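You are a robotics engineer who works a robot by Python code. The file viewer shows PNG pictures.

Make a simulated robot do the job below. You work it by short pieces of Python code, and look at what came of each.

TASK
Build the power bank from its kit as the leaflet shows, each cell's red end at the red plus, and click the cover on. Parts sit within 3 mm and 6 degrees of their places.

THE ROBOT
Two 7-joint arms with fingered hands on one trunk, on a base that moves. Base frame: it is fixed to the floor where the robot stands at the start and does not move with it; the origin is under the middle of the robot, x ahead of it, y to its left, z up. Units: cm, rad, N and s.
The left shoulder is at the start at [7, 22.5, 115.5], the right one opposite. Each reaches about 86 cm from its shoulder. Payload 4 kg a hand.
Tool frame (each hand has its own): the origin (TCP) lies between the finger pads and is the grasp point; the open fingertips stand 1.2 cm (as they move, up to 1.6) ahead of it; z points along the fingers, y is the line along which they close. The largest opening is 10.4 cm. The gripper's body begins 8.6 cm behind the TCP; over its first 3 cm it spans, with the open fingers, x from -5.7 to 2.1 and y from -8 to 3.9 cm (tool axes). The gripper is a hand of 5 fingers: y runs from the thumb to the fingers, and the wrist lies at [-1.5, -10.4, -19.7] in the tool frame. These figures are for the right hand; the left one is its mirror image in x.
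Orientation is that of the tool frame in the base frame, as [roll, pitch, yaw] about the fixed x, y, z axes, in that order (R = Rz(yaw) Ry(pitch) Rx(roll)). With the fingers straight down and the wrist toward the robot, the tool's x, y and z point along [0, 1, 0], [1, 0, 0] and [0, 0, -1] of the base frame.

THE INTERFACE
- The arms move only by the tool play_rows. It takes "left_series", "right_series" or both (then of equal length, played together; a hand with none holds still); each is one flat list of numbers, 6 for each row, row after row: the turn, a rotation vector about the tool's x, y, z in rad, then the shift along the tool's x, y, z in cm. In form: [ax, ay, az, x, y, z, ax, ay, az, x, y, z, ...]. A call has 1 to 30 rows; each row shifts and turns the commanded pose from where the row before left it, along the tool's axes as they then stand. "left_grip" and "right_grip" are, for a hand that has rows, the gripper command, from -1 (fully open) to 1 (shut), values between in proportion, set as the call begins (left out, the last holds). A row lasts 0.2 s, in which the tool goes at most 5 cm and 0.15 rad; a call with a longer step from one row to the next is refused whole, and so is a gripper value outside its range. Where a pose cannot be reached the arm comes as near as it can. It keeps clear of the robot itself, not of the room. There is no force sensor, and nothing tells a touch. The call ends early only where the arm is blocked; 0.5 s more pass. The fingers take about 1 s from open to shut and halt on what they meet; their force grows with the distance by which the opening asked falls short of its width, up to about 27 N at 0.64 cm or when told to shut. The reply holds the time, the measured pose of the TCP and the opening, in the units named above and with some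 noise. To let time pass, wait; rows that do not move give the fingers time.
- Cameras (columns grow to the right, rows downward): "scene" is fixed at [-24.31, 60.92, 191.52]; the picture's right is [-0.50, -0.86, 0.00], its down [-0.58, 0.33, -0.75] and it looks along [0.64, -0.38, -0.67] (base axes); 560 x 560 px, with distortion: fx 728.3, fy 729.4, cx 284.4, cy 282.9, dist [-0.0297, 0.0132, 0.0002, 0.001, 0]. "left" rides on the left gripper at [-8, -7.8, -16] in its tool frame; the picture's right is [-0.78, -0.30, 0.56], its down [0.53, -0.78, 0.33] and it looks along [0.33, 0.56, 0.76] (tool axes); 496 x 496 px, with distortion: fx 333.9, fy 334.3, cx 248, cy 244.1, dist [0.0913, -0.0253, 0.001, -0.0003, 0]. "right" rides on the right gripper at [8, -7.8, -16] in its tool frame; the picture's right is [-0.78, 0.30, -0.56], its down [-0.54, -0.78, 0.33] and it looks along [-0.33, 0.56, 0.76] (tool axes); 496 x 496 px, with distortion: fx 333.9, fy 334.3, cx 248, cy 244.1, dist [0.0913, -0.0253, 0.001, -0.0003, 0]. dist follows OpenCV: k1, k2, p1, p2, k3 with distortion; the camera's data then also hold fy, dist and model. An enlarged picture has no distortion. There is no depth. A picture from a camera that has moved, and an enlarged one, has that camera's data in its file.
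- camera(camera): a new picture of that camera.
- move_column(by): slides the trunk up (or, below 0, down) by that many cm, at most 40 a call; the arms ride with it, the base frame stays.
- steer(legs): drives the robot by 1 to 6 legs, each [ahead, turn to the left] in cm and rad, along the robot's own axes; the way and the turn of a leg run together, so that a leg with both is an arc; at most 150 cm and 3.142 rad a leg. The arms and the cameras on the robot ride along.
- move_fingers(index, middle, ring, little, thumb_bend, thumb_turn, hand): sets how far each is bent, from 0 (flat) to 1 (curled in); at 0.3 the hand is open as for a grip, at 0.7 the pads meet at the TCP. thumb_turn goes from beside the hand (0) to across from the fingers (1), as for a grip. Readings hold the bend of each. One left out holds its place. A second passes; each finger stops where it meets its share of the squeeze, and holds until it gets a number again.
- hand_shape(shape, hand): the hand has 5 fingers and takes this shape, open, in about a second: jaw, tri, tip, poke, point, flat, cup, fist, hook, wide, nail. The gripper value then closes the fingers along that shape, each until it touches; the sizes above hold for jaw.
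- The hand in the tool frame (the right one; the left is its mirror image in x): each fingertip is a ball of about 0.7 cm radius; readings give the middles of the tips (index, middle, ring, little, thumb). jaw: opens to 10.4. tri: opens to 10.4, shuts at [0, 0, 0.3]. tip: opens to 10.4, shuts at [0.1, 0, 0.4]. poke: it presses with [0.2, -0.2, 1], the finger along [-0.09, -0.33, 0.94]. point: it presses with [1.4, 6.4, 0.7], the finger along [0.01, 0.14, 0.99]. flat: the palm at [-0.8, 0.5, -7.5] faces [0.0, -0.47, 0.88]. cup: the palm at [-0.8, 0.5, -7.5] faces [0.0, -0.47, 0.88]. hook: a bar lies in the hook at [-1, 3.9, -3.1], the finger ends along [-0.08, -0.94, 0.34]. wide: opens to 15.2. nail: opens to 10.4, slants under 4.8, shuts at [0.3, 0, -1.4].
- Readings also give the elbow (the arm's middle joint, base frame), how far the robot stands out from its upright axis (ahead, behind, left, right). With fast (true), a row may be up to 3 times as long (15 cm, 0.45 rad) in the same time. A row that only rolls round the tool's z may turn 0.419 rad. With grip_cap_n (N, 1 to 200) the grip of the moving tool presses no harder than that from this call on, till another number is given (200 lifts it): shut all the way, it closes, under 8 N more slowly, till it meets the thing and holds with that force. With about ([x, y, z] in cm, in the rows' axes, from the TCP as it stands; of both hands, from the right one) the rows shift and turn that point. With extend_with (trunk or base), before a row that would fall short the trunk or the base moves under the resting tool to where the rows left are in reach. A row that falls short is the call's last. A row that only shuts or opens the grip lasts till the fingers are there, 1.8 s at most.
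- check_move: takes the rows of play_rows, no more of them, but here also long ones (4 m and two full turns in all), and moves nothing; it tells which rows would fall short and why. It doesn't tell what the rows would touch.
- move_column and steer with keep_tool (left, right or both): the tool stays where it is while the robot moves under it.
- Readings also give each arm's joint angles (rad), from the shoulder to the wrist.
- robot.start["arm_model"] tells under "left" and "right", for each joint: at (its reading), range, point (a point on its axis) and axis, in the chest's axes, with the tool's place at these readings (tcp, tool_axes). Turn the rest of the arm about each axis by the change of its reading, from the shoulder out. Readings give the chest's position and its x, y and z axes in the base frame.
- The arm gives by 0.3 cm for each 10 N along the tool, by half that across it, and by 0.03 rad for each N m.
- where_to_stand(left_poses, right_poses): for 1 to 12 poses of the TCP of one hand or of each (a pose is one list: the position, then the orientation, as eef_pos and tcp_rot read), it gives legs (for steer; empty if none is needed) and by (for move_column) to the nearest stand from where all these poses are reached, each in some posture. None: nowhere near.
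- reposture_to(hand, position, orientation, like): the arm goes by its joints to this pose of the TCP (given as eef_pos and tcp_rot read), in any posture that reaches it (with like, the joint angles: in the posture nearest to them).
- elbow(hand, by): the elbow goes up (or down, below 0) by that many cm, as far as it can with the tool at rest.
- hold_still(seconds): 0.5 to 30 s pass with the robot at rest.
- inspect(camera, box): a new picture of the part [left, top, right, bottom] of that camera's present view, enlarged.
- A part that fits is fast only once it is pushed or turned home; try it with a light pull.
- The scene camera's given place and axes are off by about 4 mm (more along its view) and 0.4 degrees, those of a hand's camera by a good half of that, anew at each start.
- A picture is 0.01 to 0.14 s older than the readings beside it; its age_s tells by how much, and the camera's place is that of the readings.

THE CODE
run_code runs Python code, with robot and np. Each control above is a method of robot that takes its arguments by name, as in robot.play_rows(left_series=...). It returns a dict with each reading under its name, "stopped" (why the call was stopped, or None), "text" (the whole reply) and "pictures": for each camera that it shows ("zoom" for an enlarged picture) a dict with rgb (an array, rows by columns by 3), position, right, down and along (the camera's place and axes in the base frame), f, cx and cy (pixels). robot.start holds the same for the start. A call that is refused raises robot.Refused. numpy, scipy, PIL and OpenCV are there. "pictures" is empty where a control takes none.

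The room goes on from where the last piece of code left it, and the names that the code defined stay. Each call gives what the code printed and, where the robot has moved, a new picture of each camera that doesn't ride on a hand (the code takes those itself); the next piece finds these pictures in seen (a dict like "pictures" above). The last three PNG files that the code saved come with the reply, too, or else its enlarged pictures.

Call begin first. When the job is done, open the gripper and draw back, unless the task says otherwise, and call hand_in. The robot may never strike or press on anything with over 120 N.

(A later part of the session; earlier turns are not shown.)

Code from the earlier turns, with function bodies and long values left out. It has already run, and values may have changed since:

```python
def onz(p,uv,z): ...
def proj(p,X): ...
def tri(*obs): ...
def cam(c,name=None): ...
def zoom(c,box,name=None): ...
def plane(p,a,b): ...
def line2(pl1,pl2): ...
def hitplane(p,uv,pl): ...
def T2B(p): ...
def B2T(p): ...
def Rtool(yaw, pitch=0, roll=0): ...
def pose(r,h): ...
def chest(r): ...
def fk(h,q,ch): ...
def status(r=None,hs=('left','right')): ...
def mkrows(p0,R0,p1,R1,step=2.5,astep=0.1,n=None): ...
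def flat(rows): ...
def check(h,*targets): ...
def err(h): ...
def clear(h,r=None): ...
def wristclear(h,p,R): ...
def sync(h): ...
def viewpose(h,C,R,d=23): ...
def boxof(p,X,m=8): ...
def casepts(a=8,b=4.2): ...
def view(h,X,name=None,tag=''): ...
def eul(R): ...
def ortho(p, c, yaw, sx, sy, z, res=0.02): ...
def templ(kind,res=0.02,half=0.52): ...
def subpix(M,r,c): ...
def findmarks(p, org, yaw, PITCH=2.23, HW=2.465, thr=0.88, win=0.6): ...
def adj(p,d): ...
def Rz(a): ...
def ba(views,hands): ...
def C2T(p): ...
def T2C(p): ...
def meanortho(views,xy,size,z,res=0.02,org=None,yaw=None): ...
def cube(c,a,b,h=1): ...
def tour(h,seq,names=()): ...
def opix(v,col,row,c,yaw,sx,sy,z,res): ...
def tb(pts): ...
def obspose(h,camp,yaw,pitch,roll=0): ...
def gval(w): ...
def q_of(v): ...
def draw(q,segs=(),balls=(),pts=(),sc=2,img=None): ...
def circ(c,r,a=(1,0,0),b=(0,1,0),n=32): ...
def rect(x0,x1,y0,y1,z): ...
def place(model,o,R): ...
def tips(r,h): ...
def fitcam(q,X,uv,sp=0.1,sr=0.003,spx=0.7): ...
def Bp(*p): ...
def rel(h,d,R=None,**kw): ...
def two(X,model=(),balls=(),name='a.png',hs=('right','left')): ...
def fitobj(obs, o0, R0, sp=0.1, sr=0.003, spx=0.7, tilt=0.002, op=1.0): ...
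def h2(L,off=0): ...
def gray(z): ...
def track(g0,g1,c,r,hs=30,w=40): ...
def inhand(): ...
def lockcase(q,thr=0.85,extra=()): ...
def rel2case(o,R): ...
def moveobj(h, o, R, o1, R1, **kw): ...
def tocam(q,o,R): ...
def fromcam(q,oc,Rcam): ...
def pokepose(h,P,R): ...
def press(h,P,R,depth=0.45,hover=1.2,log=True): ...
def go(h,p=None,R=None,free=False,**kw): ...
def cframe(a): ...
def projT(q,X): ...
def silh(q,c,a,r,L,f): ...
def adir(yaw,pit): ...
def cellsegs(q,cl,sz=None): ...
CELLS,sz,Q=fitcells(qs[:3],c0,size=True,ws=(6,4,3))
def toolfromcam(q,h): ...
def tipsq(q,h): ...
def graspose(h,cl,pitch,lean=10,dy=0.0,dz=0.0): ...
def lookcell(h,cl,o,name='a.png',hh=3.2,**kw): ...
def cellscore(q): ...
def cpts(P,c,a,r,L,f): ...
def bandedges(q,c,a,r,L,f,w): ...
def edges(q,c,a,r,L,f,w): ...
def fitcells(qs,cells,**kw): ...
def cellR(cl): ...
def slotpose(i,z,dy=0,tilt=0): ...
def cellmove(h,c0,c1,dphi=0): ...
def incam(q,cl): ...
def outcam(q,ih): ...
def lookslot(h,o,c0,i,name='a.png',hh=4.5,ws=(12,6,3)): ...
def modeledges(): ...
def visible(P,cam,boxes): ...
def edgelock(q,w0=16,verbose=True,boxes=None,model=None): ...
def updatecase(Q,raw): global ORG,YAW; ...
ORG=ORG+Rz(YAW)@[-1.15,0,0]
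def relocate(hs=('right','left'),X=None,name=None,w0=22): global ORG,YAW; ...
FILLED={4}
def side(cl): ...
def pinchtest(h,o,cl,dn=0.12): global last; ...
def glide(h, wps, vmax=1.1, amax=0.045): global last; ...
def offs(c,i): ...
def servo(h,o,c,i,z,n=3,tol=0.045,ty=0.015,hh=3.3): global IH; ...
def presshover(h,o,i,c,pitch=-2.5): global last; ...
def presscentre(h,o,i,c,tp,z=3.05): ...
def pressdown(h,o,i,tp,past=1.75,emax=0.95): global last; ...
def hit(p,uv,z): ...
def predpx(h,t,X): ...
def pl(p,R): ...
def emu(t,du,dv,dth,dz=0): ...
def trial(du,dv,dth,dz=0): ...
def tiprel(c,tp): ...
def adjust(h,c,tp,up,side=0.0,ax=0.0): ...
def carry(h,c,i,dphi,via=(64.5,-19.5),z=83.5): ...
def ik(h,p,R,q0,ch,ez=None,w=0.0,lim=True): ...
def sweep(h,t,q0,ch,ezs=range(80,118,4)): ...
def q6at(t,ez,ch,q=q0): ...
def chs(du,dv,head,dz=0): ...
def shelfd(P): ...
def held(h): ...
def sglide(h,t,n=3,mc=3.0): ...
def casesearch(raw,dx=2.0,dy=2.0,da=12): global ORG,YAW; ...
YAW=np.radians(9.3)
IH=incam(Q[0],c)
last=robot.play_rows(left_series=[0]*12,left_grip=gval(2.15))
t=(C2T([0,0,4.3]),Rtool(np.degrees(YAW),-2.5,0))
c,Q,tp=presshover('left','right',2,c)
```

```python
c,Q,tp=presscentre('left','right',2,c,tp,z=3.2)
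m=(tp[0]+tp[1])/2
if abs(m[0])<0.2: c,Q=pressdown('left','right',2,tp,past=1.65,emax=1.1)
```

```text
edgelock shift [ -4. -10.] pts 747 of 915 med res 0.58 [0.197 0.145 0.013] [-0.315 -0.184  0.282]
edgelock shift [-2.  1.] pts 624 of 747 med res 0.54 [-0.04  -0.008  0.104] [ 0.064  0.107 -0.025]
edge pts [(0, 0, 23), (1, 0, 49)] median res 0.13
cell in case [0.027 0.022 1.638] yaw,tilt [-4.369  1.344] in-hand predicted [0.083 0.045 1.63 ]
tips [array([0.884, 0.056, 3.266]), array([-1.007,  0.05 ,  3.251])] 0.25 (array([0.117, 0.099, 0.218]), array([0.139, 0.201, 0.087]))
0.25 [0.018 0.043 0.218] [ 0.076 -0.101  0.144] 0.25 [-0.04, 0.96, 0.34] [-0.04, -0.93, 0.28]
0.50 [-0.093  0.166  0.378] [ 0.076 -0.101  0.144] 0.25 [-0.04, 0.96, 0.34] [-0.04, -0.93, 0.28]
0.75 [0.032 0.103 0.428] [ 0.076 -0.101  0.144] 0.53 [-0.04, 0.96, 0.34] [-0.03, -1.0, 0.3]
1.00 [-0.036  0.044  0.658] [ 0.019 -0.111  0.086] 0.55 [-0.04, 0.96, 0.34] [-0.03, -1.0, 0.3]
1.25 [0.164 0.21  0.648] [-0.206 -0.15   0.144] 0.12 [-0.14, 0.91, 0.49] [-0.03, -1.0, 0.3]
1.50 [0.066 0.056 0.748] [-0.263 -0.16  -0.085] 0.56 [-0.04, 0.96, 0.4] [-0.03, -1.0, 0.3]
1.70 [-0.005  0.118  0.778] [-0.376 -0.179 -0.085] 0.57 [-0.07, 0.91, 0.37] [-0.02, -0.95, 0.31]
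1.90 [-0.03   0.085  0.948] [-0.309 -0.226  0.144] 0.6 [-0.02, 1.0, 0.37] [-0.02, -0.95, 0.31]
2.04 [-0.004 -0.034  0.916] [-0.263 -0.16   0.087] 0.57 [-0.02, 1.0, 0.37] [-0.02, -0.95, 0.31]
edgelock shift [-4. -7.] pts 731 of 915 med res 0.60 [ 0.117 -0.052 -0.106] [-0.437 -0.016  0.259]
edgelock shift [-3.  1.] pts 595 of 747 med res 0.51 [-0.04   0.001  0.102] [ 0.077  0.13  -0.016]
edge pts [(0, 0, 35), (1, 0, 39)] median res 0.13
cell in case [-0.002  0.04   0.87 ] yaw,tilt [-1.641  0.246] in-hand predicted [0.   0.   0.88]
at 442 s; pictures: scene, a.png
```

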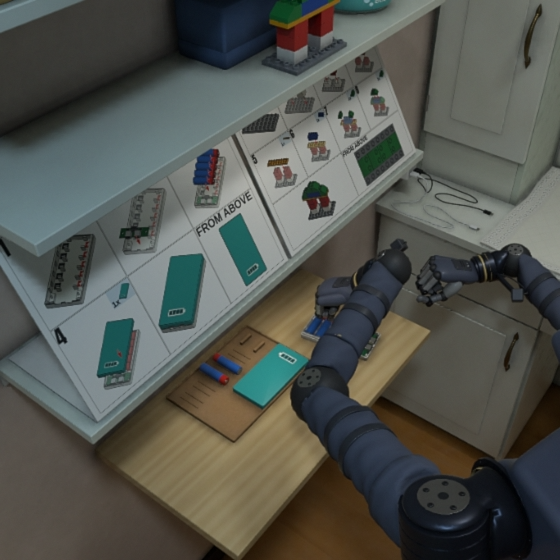

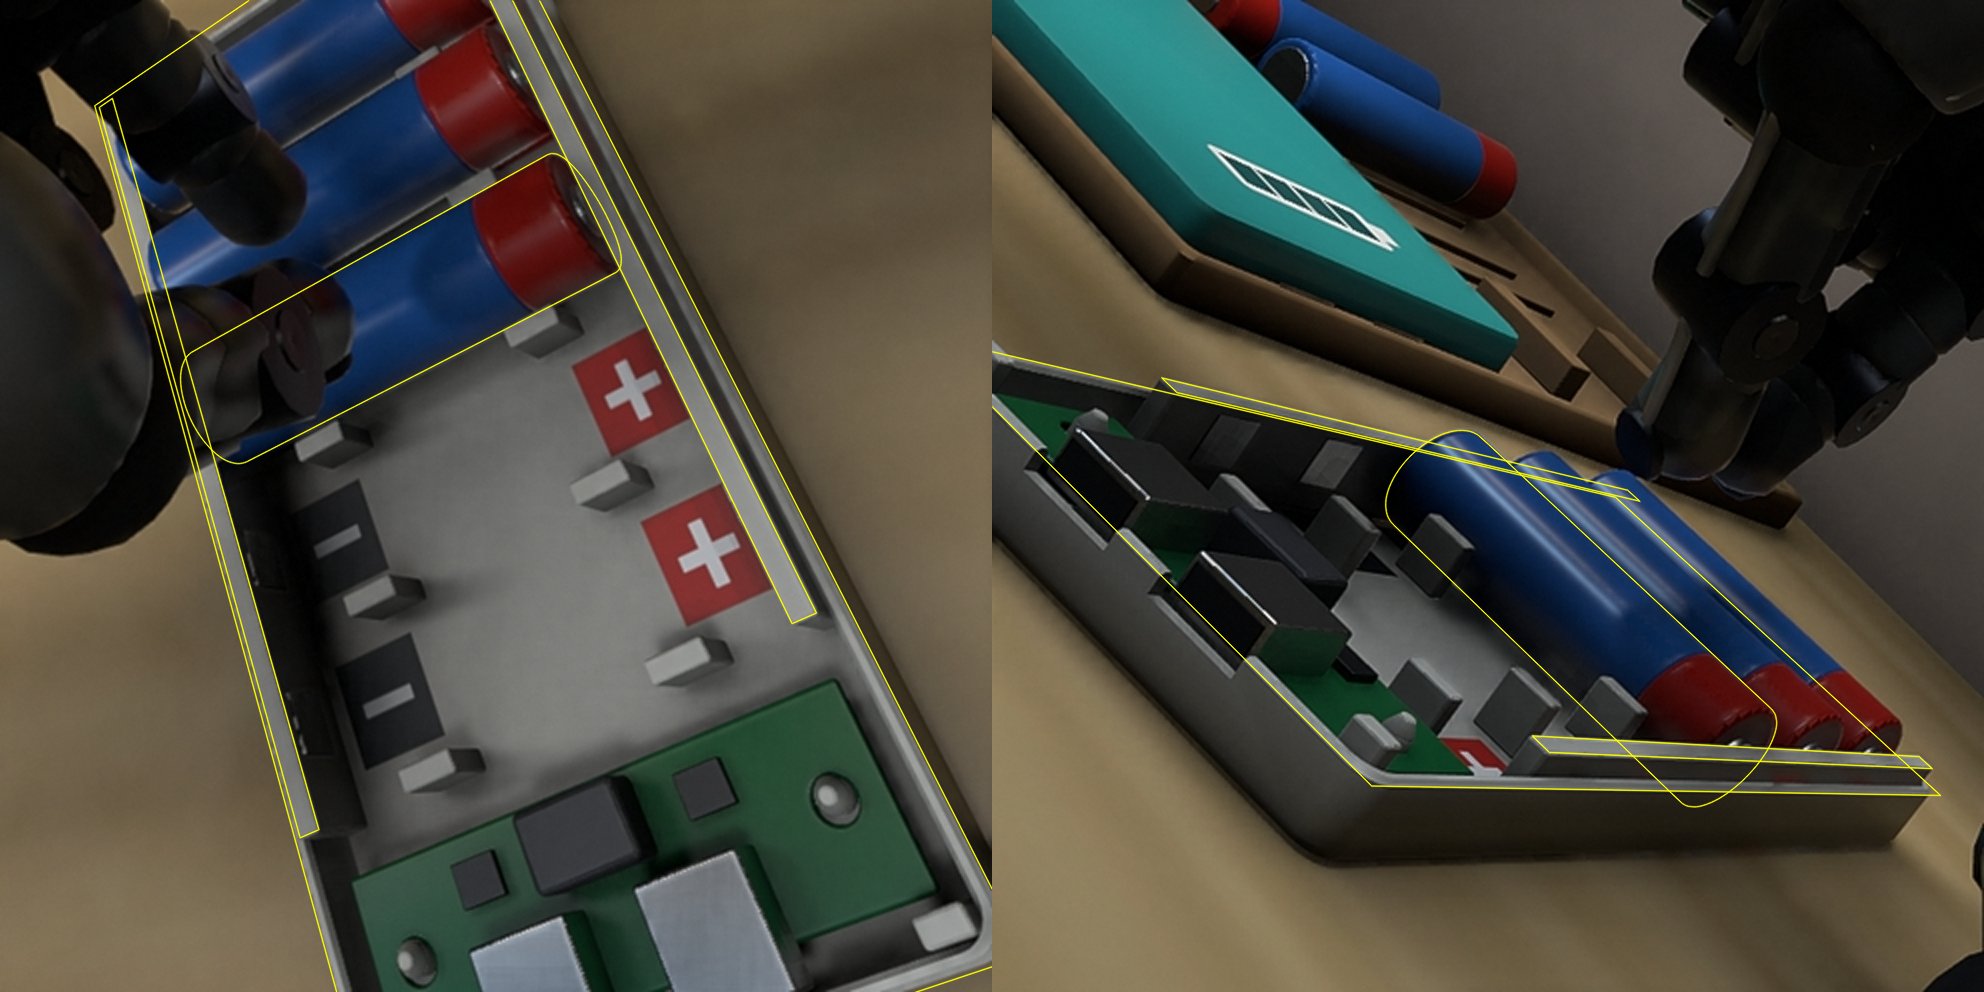

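```python
FILLED.add(2)
cl=CELLS[2].copy();pG,RG=graspose('left',cl,-6,lean=10)
w1=(np.array([63,-17,85.]),Rtool(-35,-8,6));w2=(pG+[0,0,2.6],RG)
print(check('left',w1,w2,(pG,RG)).split('\n')[0],wristclear('left',*w2))
last=robot.play_rows(left_series=[0]*12,left_grip=gval(2.05))
if sglide('left',w1,2): sglide('left',w2,3,mc=2.0)
go('left',*w2,free=True);status(hs=['left'])
cl1,tp,Q=lookcell('left',cl,'right')
```

```text
every row is in reach (array([ 69.445,   9.359, 102.752]), 3.7479432933347114)
glide left 2.14 clear 5.1 elbow [44.983 11.502 99.73 ] [0.006 0.094 0.268] [0.117 0.119 0.101]
glide left 2.14 clear 3.7 elbow [ 45.962  20.425 100.57 ] [0.094 0.07  0.15 ] [-0.055  0.092  0.42 ]
glide left 2.14 clear 3.2 elbow [ 45.205  25.869 102.32 ] [-0.026 -0.056  0.178] [-0.131 -0.087  0.209]
glide left 2.14 clear 3.0 elbow [ 44.248  28.947 102.96 ] [-0.156  0.103  0.076] [-0.123  0.096  0.102]
glide left 2.14 clear 3.2 elbow [ 44.468  27.89  102.33 ] [0.082 0.131 0.084] [-0.125 -0.142  0.058]
left tcp [71.538 -2.912 84.38 ] yaw -89.7 z [0.177, -0.104, -0.979] w 2.14 wrist [ 69.367   9.476 102.945] elbow [ 44.4    27.955 102.616] q [1.171, 0.927, -1.1, 1.133, 1.826, -1.016, -1.066]
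base [-4.1, 0.04, -0.156] chest [ -3.603   1.388 110.04 ] stopped None t 456.2
edge pts [(0, 0, 112), (1, 0, 86)] median res 0.18
cell [71.432 -2.971 81.128] [179.819   0.036] tips (axial,side,up) [array([-0.167,  1.573,  2.951]), array([-0.131, -1.937,  2.671])]
at 456 s; pictures: scene, a.png
```

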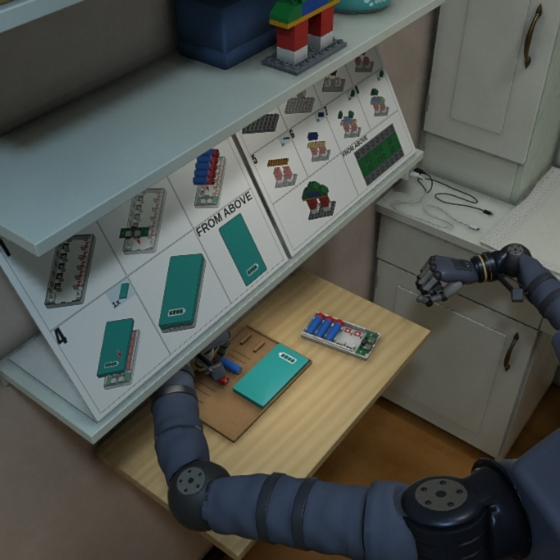

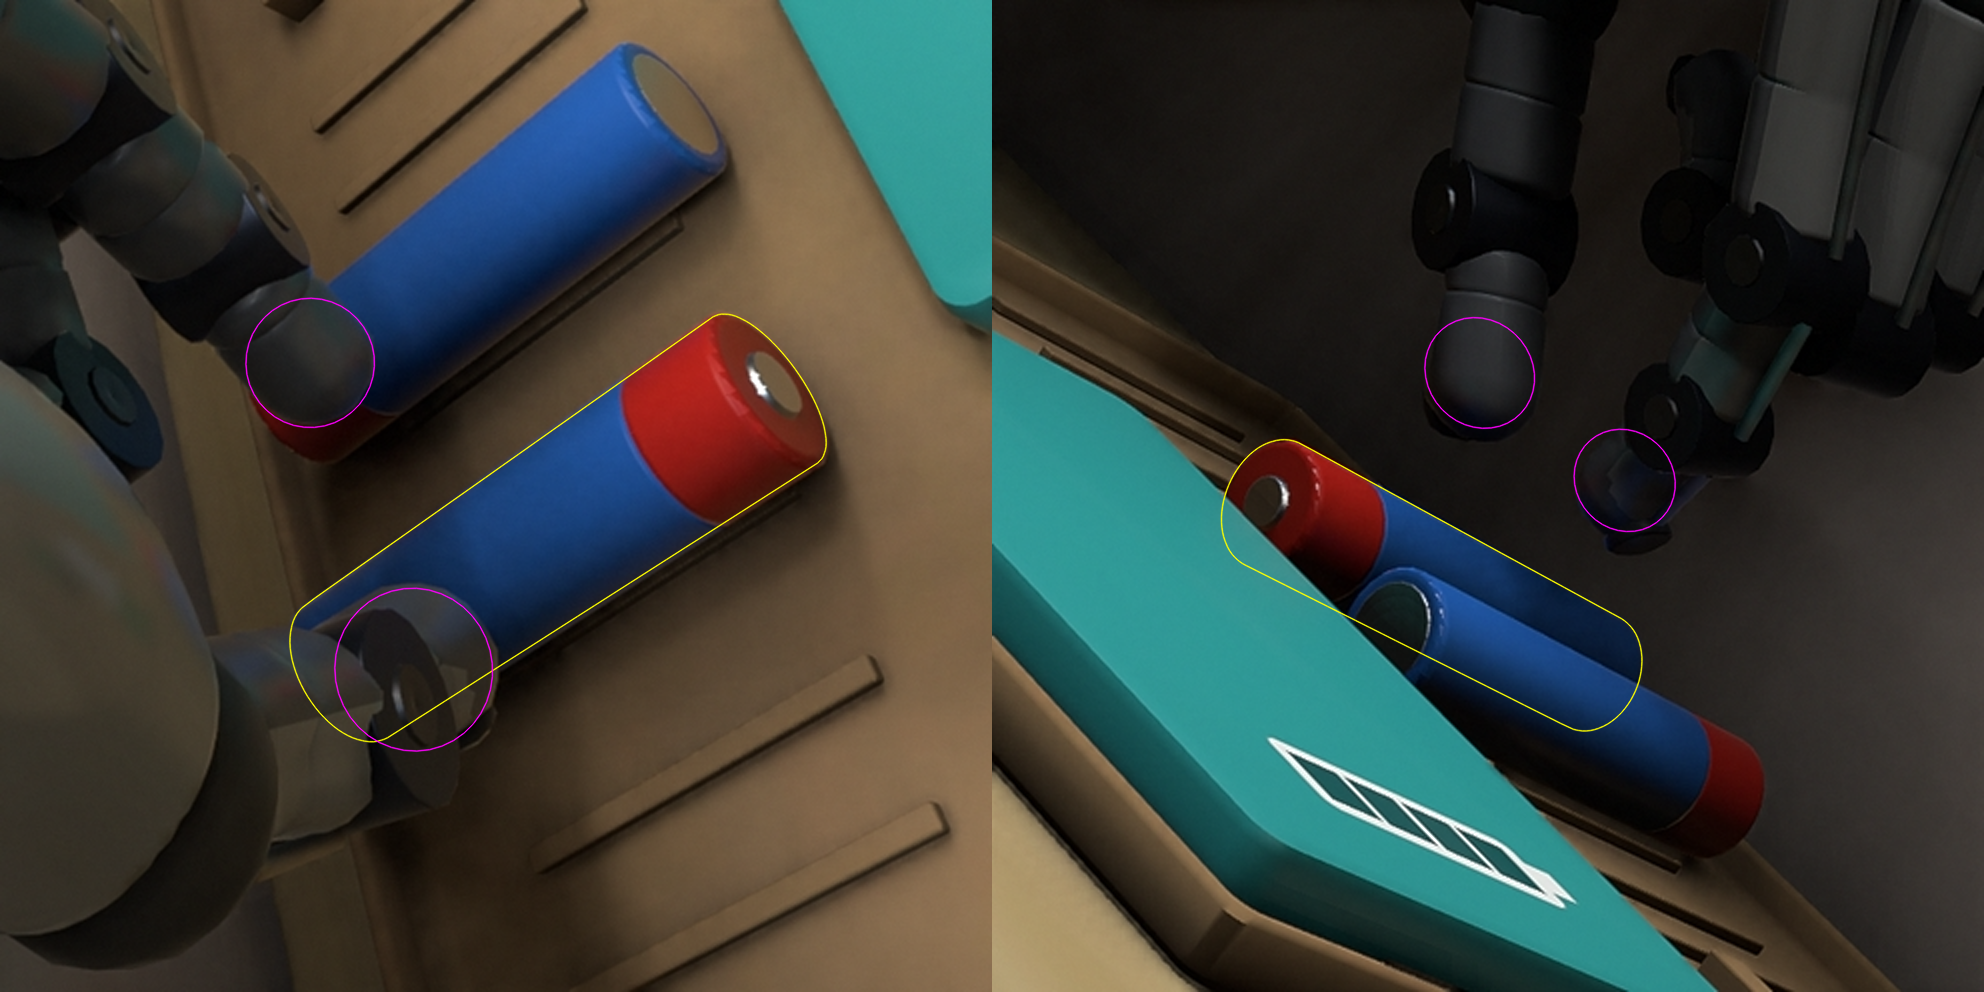

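```python
adjust('left',cl1,tp,1.4,side=-0.06)
cl1,tp,Q=lookcell('left',cl1,'right',hh=2.3)
adjust('left',cl1,tp,0.4,side=-0.06)
cl1,tp,Q=lookcell('left',cl1,'right',hh=1.6);print(err('left'),clear('left'))
```

```text
edge pts [(0, 0, 108), (1, 0, 71)] median res 0.21
cell [71.358 -3.015 81.271] [179.981   0.056] tips (axial,side,up) [array([-0.02 ,  1.542,  1.484]), array([ 0.009, -1.967,  1.197])]
edge pts [(0, 0, 101), (1, 0, 74)] median res 0.21
cell [71.515 -3.031 81.265] [179.93    0.079] tips (axial,side,up) [array([0.044, 1.714, 0.565]), array([ 0.074, -1.795,  0.285])]
(array([-0.06 ,  0.183,  0.055]), array([-0.127, -0.028,  0.001])) 4.8
at 459 s; pictures: scene, a.png
```

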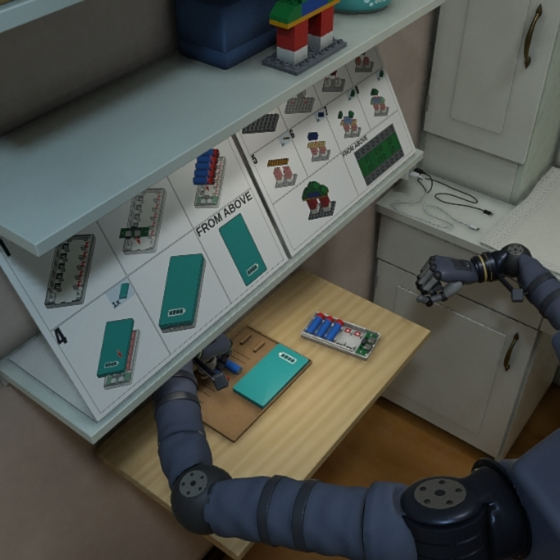

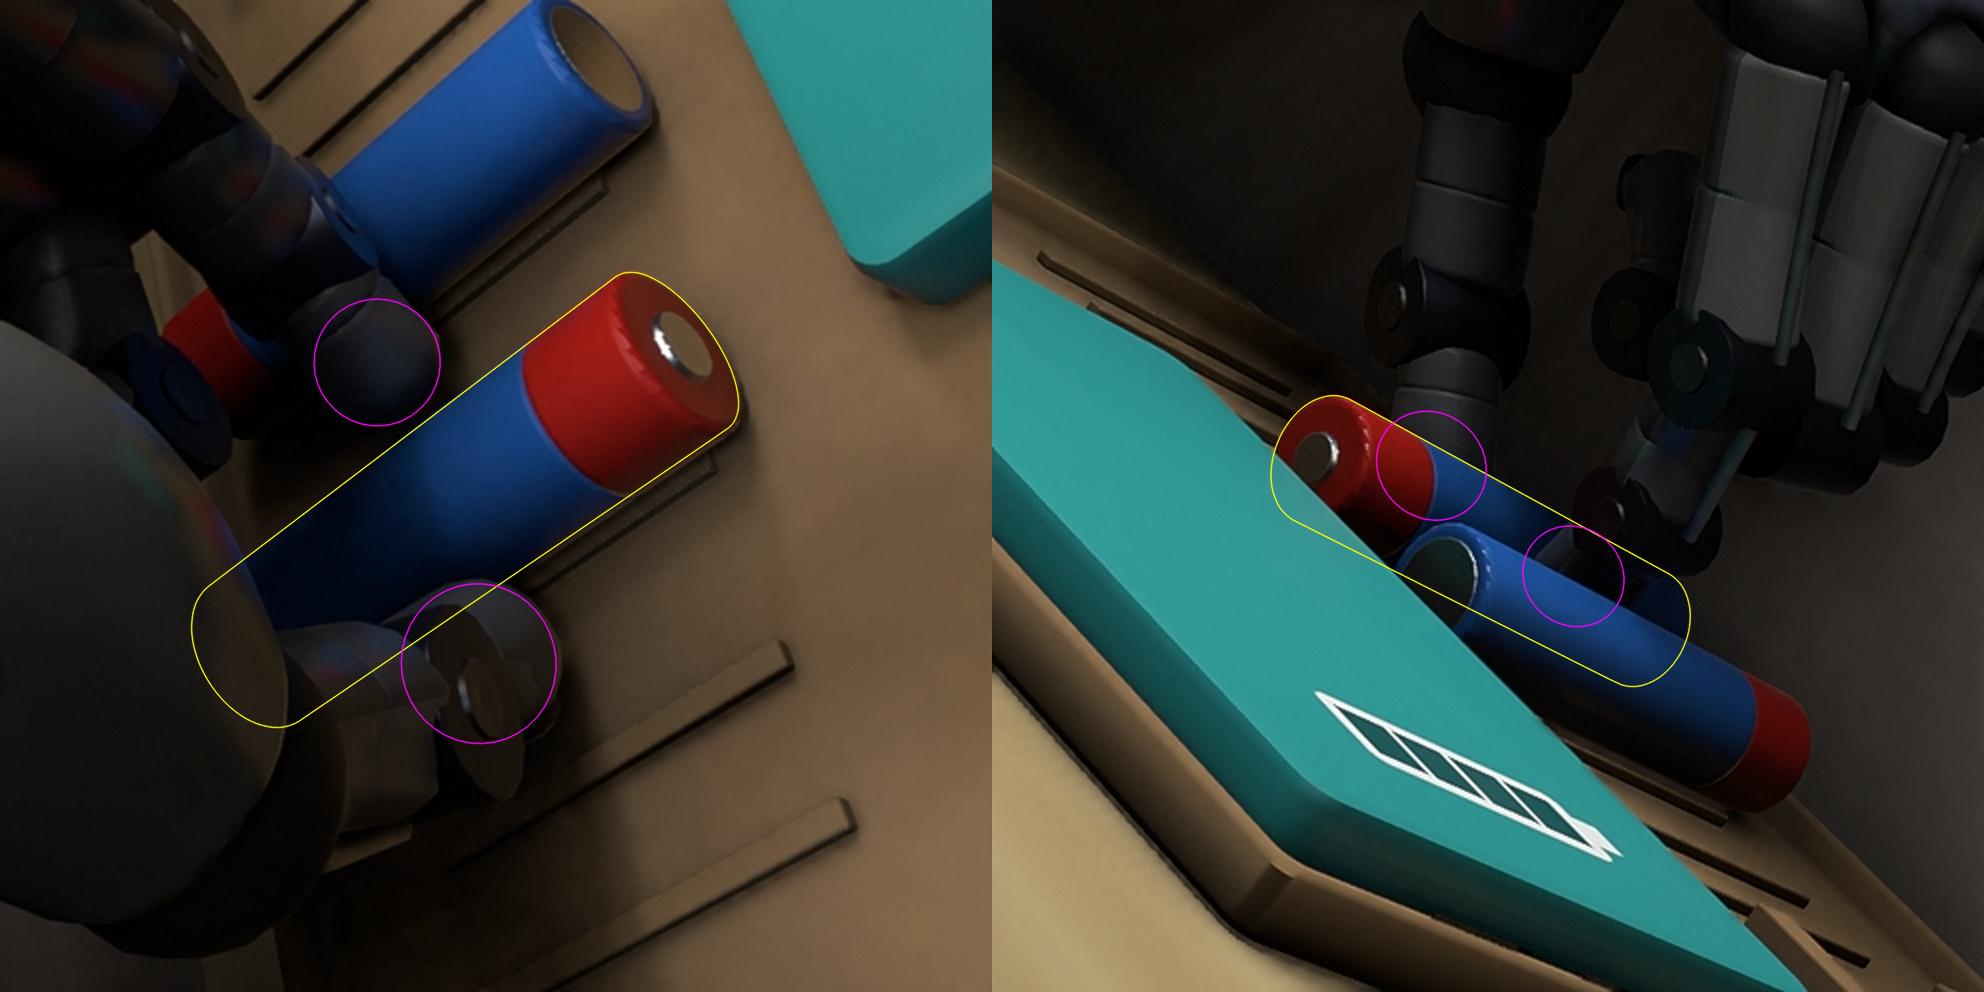

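```python
cl2,IH=pinchtest('left','right',cl1,dn=0.3)
```

```text
(array([0.027, 0.157, 0.195]), array([-0.125, -0.142,  0.058]))
1.66 [[-0.03, 1.44, 0.4], [0.89, -0.36, -5.7], [2.51, -0.6, -6.36], [3.56, -0.68, -6.88], [0.0, -1.52, 0.15]] (array([0.114, 0.185, 0.225]), array([-0.125, -0.142,  0.058]))
edge pts [(0, 0, 95), (1, 0, 105)] median res 0.31
cell [71.339 -3.187 81.887] [179.744  -0.023] tips (axial,side,up) [array([0.014, 1.204, 0.406]), array([-0.017, -1.759,  0.269])]
edge pts [(0, 0, 98), (1, 0, 102)] median res 0.24
cell [71.345 -3.191 81.862] [179.672  -0.007] tips (axial,side,up) [array([0.018, 1.192, 0.414]), array([-0.008, -1.771,  0.277])]
slip [-0.001 -0.003  0.015] [ 0.044  0.076 -0.031]
at 465 s; pictures: scene, a.png
```

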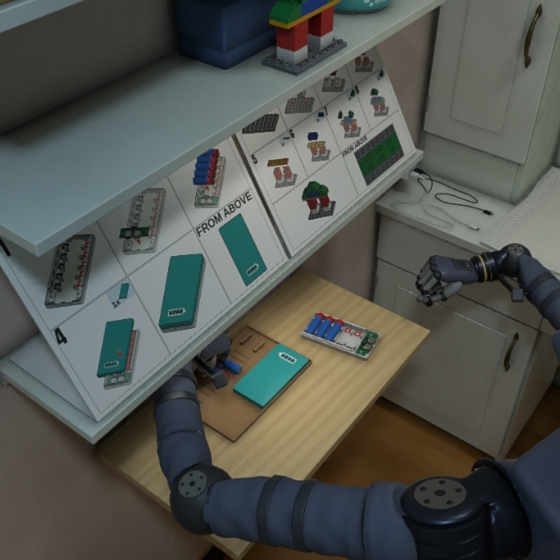

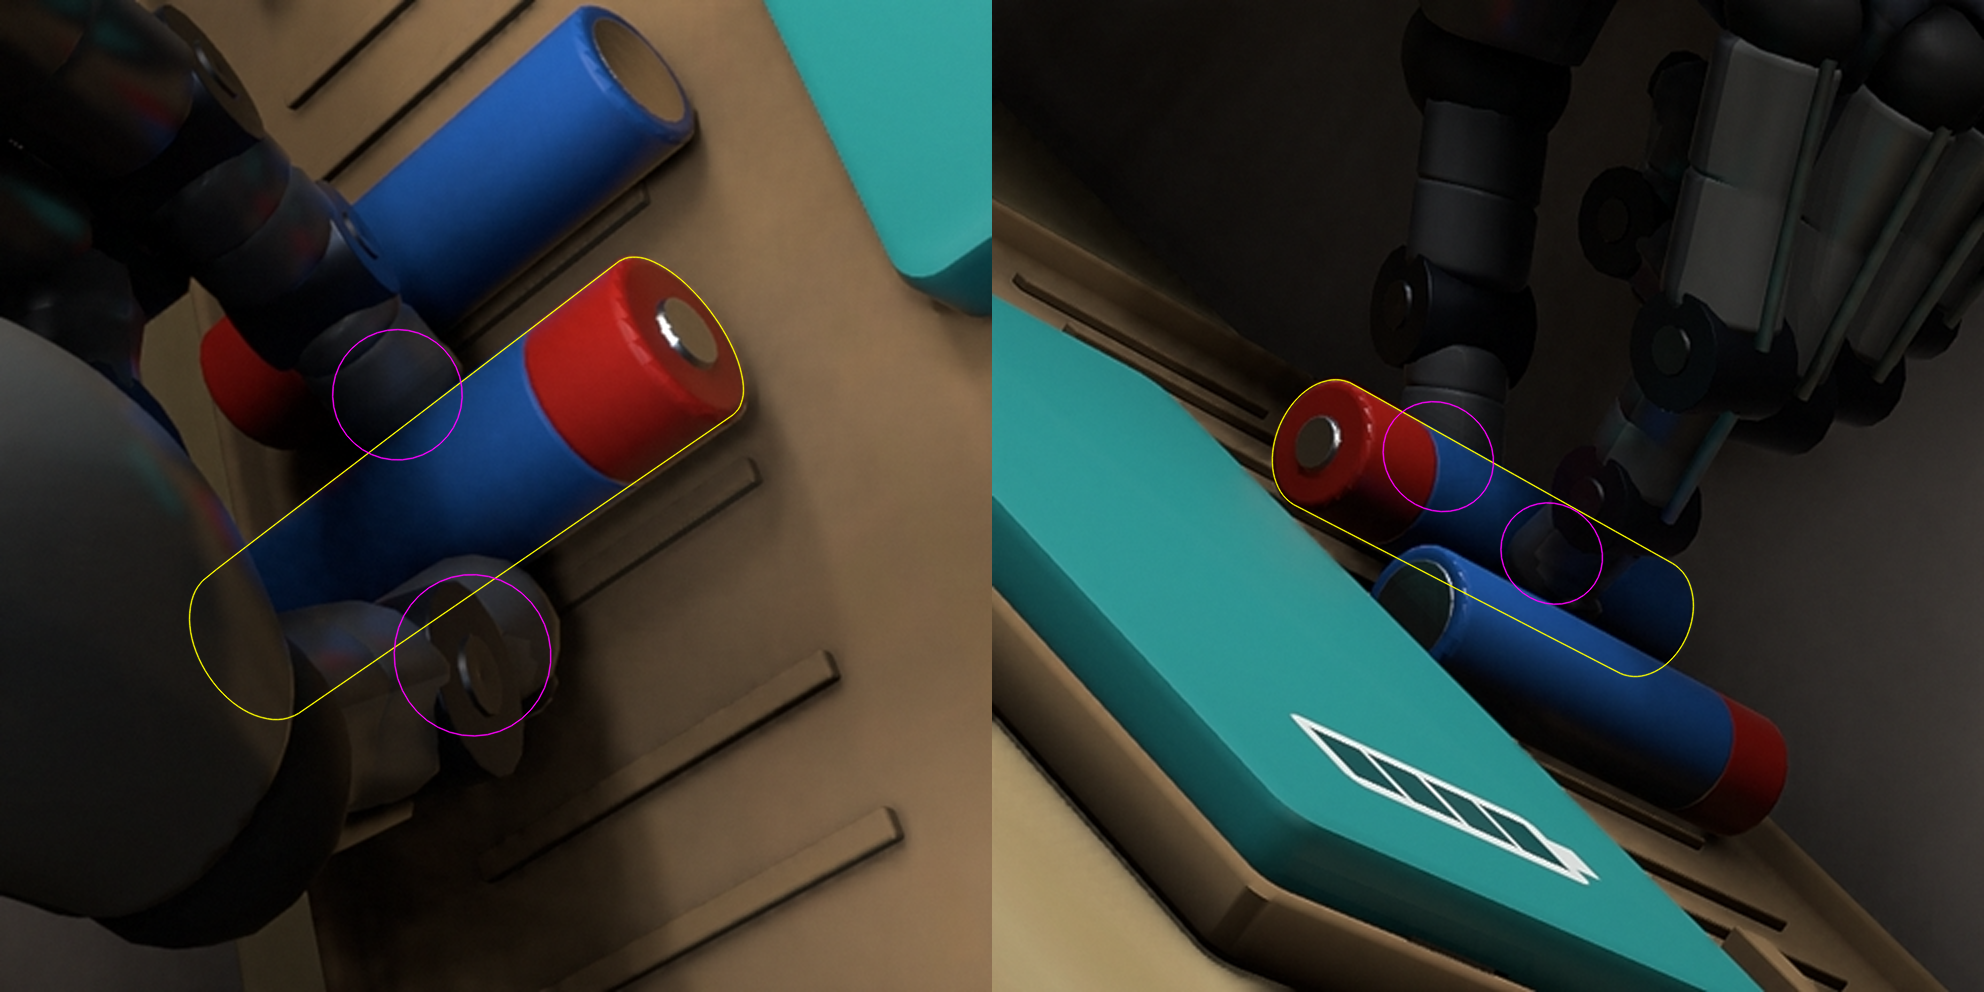

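```python
pu,mid,tS,ok=carry('left',cl2,1,-17,via=(63.5,-16))
print(q6at((tS[0]-[0,0,1.7],tS[1]),100,chest(last),np.array([1.27,0.03,-1.37,1.04,0.27,-1.79,1.61])))
if ok:
    glide('left',[pu])
    if sglide('left',mid,2,mc=2) and last['left_width']>1.0: sglide('left',tS,3,mc=2.5)
    status(hs=['left'])
    c,Q=lookslot('left','right',None,1);print('slip',incam(Q[0],c)[0]-IH[0])
```

```text
every row is in reach 100.21179793963013
(array([ 1.26, -0.03, -1.5 ,  1.01,  0.26, -1.84,  1.66]), np.float64(0.0), array([ 39.3,  -2.2, 100. ]))
glide left 1.65 clear 3.5 elbow [ 44.207  28.227 102.06 ] [0.043 0.248 0.217] [-0.127 -0.035  0.001]
glide left 1.65 clear 4.2 elbow [ 44.063  28.764 102.38 ] [-0.107  0.116  0.281] [-0.05   0.056  0.004]
glide left 1.65 clear 6.5 elbow [44.841 22.693 98.96 ] [-0.031  0.085  0.296] [0.028 0.342 0.011]
glide left 1.66 clear 9.8 elbow [44.607 15.475 97.   ] [0.061 0.151 0.164] [-0.255  0.296 -0.042]
glide left 1.39 clear 13.0 elbow [42.567  6.919 96.3  ] [0.041 0.058 0.213] [-0.145  0.005  0.089]
glide left 1.36 clear 15.1 elbow [38.395 -1.785 98.   ] [-0.145 -0.02   0.202] [-0.087  0.043  0.1  ]
left tcp [ 56.747 -28.009  84.28 ] yaw 10.7 z [0.346, 0.237, -0.908] w 1.36 wrist [ 40.2   -33.013  98.231] elbow [38.622 -1.99  97.981] q [1.183, -0.038, -1.3, 1.049, 0.054, -1.892, 1.532]
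base [-4.1, 0.04, -0.156] chest [ -3.556   1.347 109.92 ] stopped None t 479.3
edgelock shift [-5. -5.] pts 624 of 732 med res 0.50 [ 0.149  0.101 -0.073] [ 0.032 -0.061  0.111]
edgelock shift [-2.  1.] pts 590 of 680 med res 0.49 [-0.004  0.     0.041] [0.06  0.085 0.019]
edge pts [(0, 0, 26), (1, 0, 75)] median res 0.20
cell in case [ 0.084 -0.137  3.428] yaw,tilt [0.684 0.568] in-hand predicted [0.255 0.034 3.355]
slip [ 0.063 -0.027 -0.244]
at 479 s; pictures: scene, a.png
```

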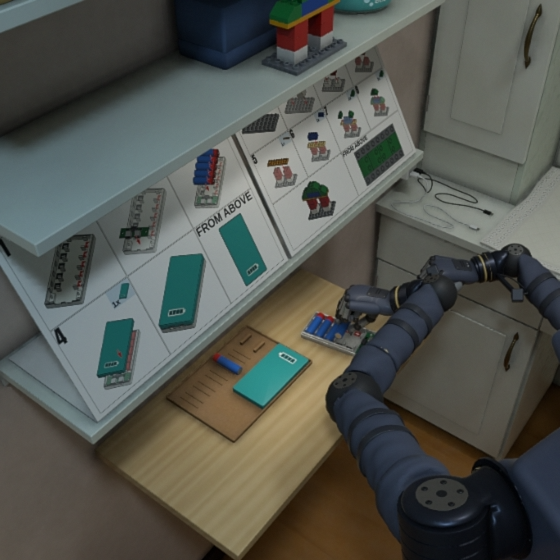

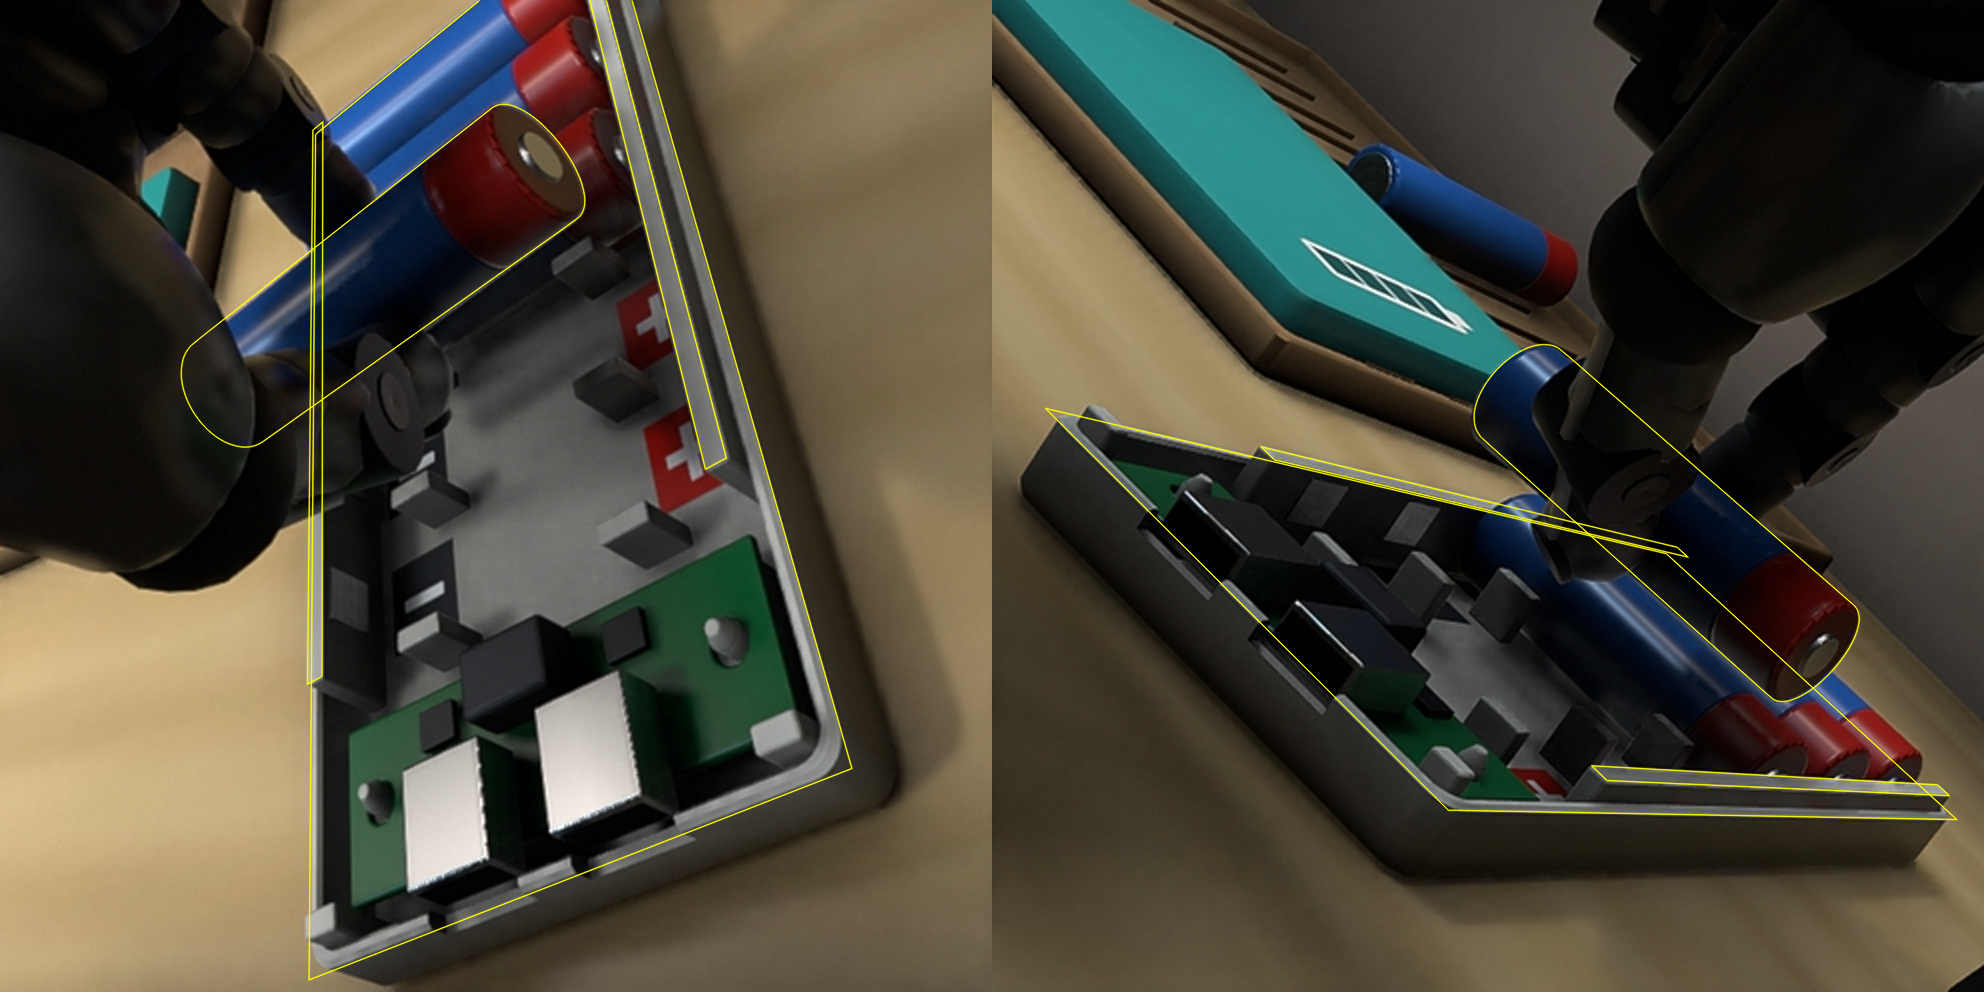

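```python
IH=incam(Q[0],c);print([T2C(t)-T2C(c[:3]) for t in tipsq(Q[0],'left')])
go('left',*cellmove('left',c,slotpose(1,2.75,0.1,-2),-2),step=0.3,astep=0.03)
c,Q=lookslot('left','right',None,1,hh=3.8,ws=(8,4,2));IH=incam(Q[0],c)
go('left',*cellmove('left',c,slotpose(1,2.35,0.1,-3)),step=0.2,astep=0.03)
c,Q=lookslot('left','right',None,1,hh=3.5,ws=(6,3,2));IH=incam(Q[0],c);print(err('left'),clear('left'))
```

```text
[array([1.194, 0.156, 0.671]), array([-1.462,  0.045, -0.415])]
edgelock shift [ 1. -5.] pts 589 of 714 med res 0.50 [ 0.073  0.09  -0.071] [-0.013 -0.272  0.05 ]
edgelock shift [-2.  1.] pts 582 of 670 med res 0.51 [0.007 0.004 0.045] [ 0.065  0.069 -0.011]
edge pts [(0, 0, 25), (1, 0, 59)] median res 0.17
cell in case [-0.034  0.147  2.86 ] yaw,tilt [-0.736 -2.208] in-hand predicted [0.066 0.178 2.82 ]
edgelock shift [-2. -9.] pts 570 of 699 med res 0.54 [ 0.117  0.2   -0.069] [-0.039 -0.157  0.103]
edgelock shift [-2.  1.] pts 554 of 654 med res 0.53 [0.01  0.009 0.04 ] [0.063 0.07  0.026]
edge pts [(0, 0, 25), (1, 0, 46)] median res 0.13
cell in case [0.09  0.119 2.291] yaw,tilt [-0.063 -2.518] in-hand predicted [0.1   0.128 2.282]
(array([0.039, 0.228, 0.15 ]), array([-0.461,  0.106, -0.125])) 14.3
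at 481 s; pictures: scene, a.png
```

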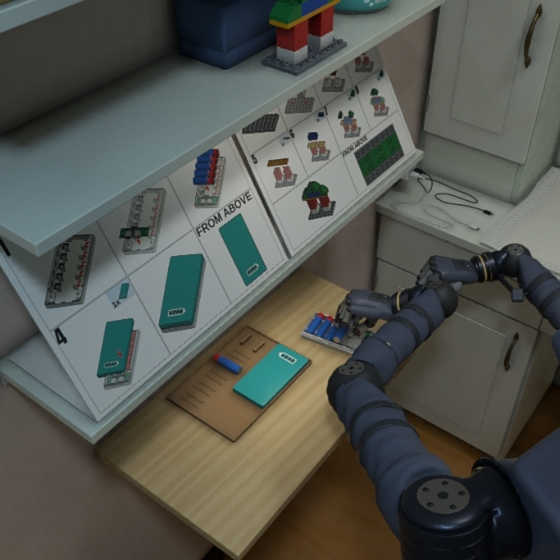

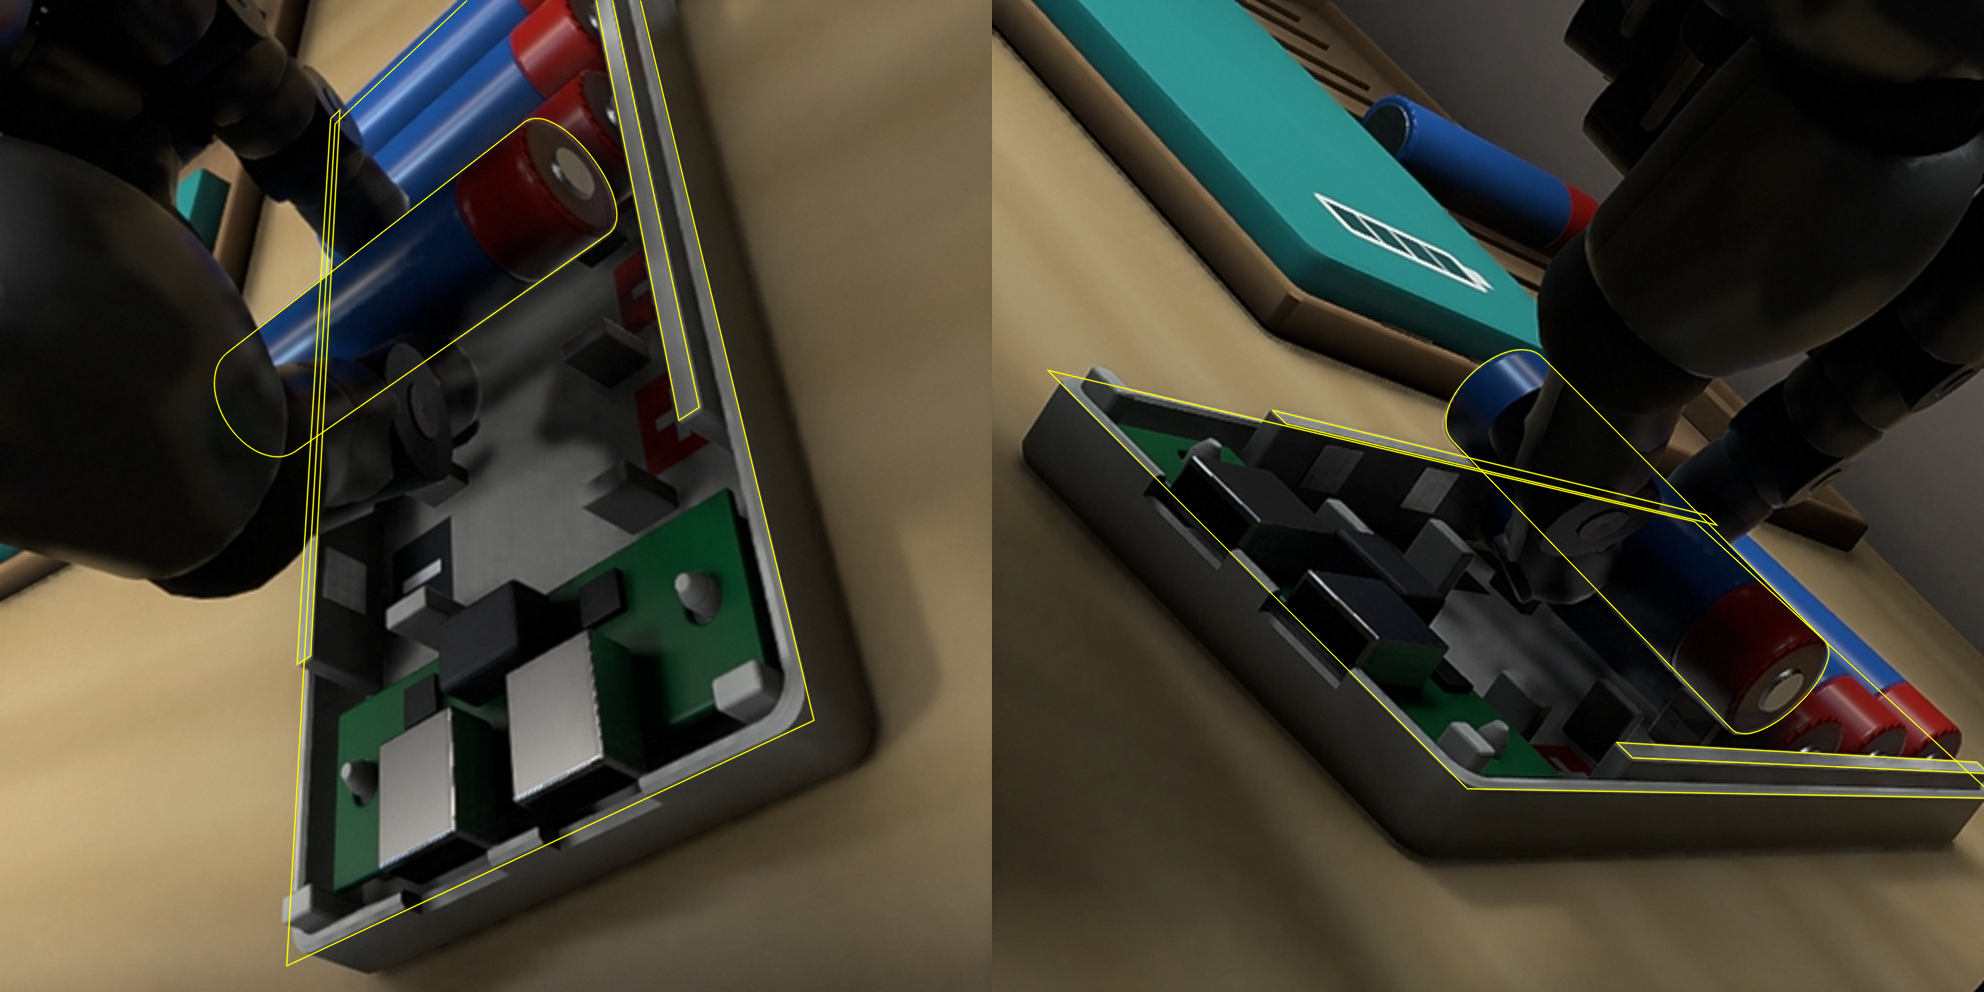

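```python
def stepto(h,o,i,z,y,tilt,ws=(4,3,2)):
    global c,Q
    go(h,*cellmove(h,c,slotpose(i,z,y,tilt)),step=0.12,astep=0.03)
    c,Q=lookslot(h,o,None,i,hh=3.3,ws=ws);print('  inhand',incam(Q[0],c)[0]-IH[0],err(h)[0])
stepto('left','right',1,1.98,0.09,-3.4)
stepto('left','right',1,1.93,-0.04,-2.8)
```

```text
edgelock shift [-4. -4.] pts 536 of 689 med res 0.56 [ 0.129  0.084 -0.014] [-0.    -0.146 -0.096]
edgelock shift [-2.  1.] pts 541 of 650 med res 0.52 [ 0.004 -0.016  0.066] [ 0.046  0.048 -0.044]
edge pts [(0, 0, 19), (1, 0, 45)] median res 0.12
cell in case [0.01  0.178 1.938] yaw,tilt [ 0.094 -3.718] in-hand predicted [-0.073  0.115  1.987]
  inhand [0.002 0.012 0.114] [-0.106  0.068  0.181]
edgelock shift [ 2. -6.] pts 542 of 688 med res 0.56 [-0.027  0.247  0.003] [ 0.294 -0.031  0.126]
edgelock shift [-1.  3.] pts 544 of 648 med res 0.52 [-0.161 -0.14   0.038] [-0.117  0.282  0.082]
edge pts [(0, 0, 19), (1, 0, 45)] median res 0.15
cell in case [-0.169 -0.092  1.952] yaw,tilt [-0.054 -3.69 ] in-hand predicted [-0.166 -0.105  1.94 ]
  inhand [-0.017  0.003 -0.   ] [-0.108 -0.078  0.198]
at 483 s; pictures: scene, a.png
```

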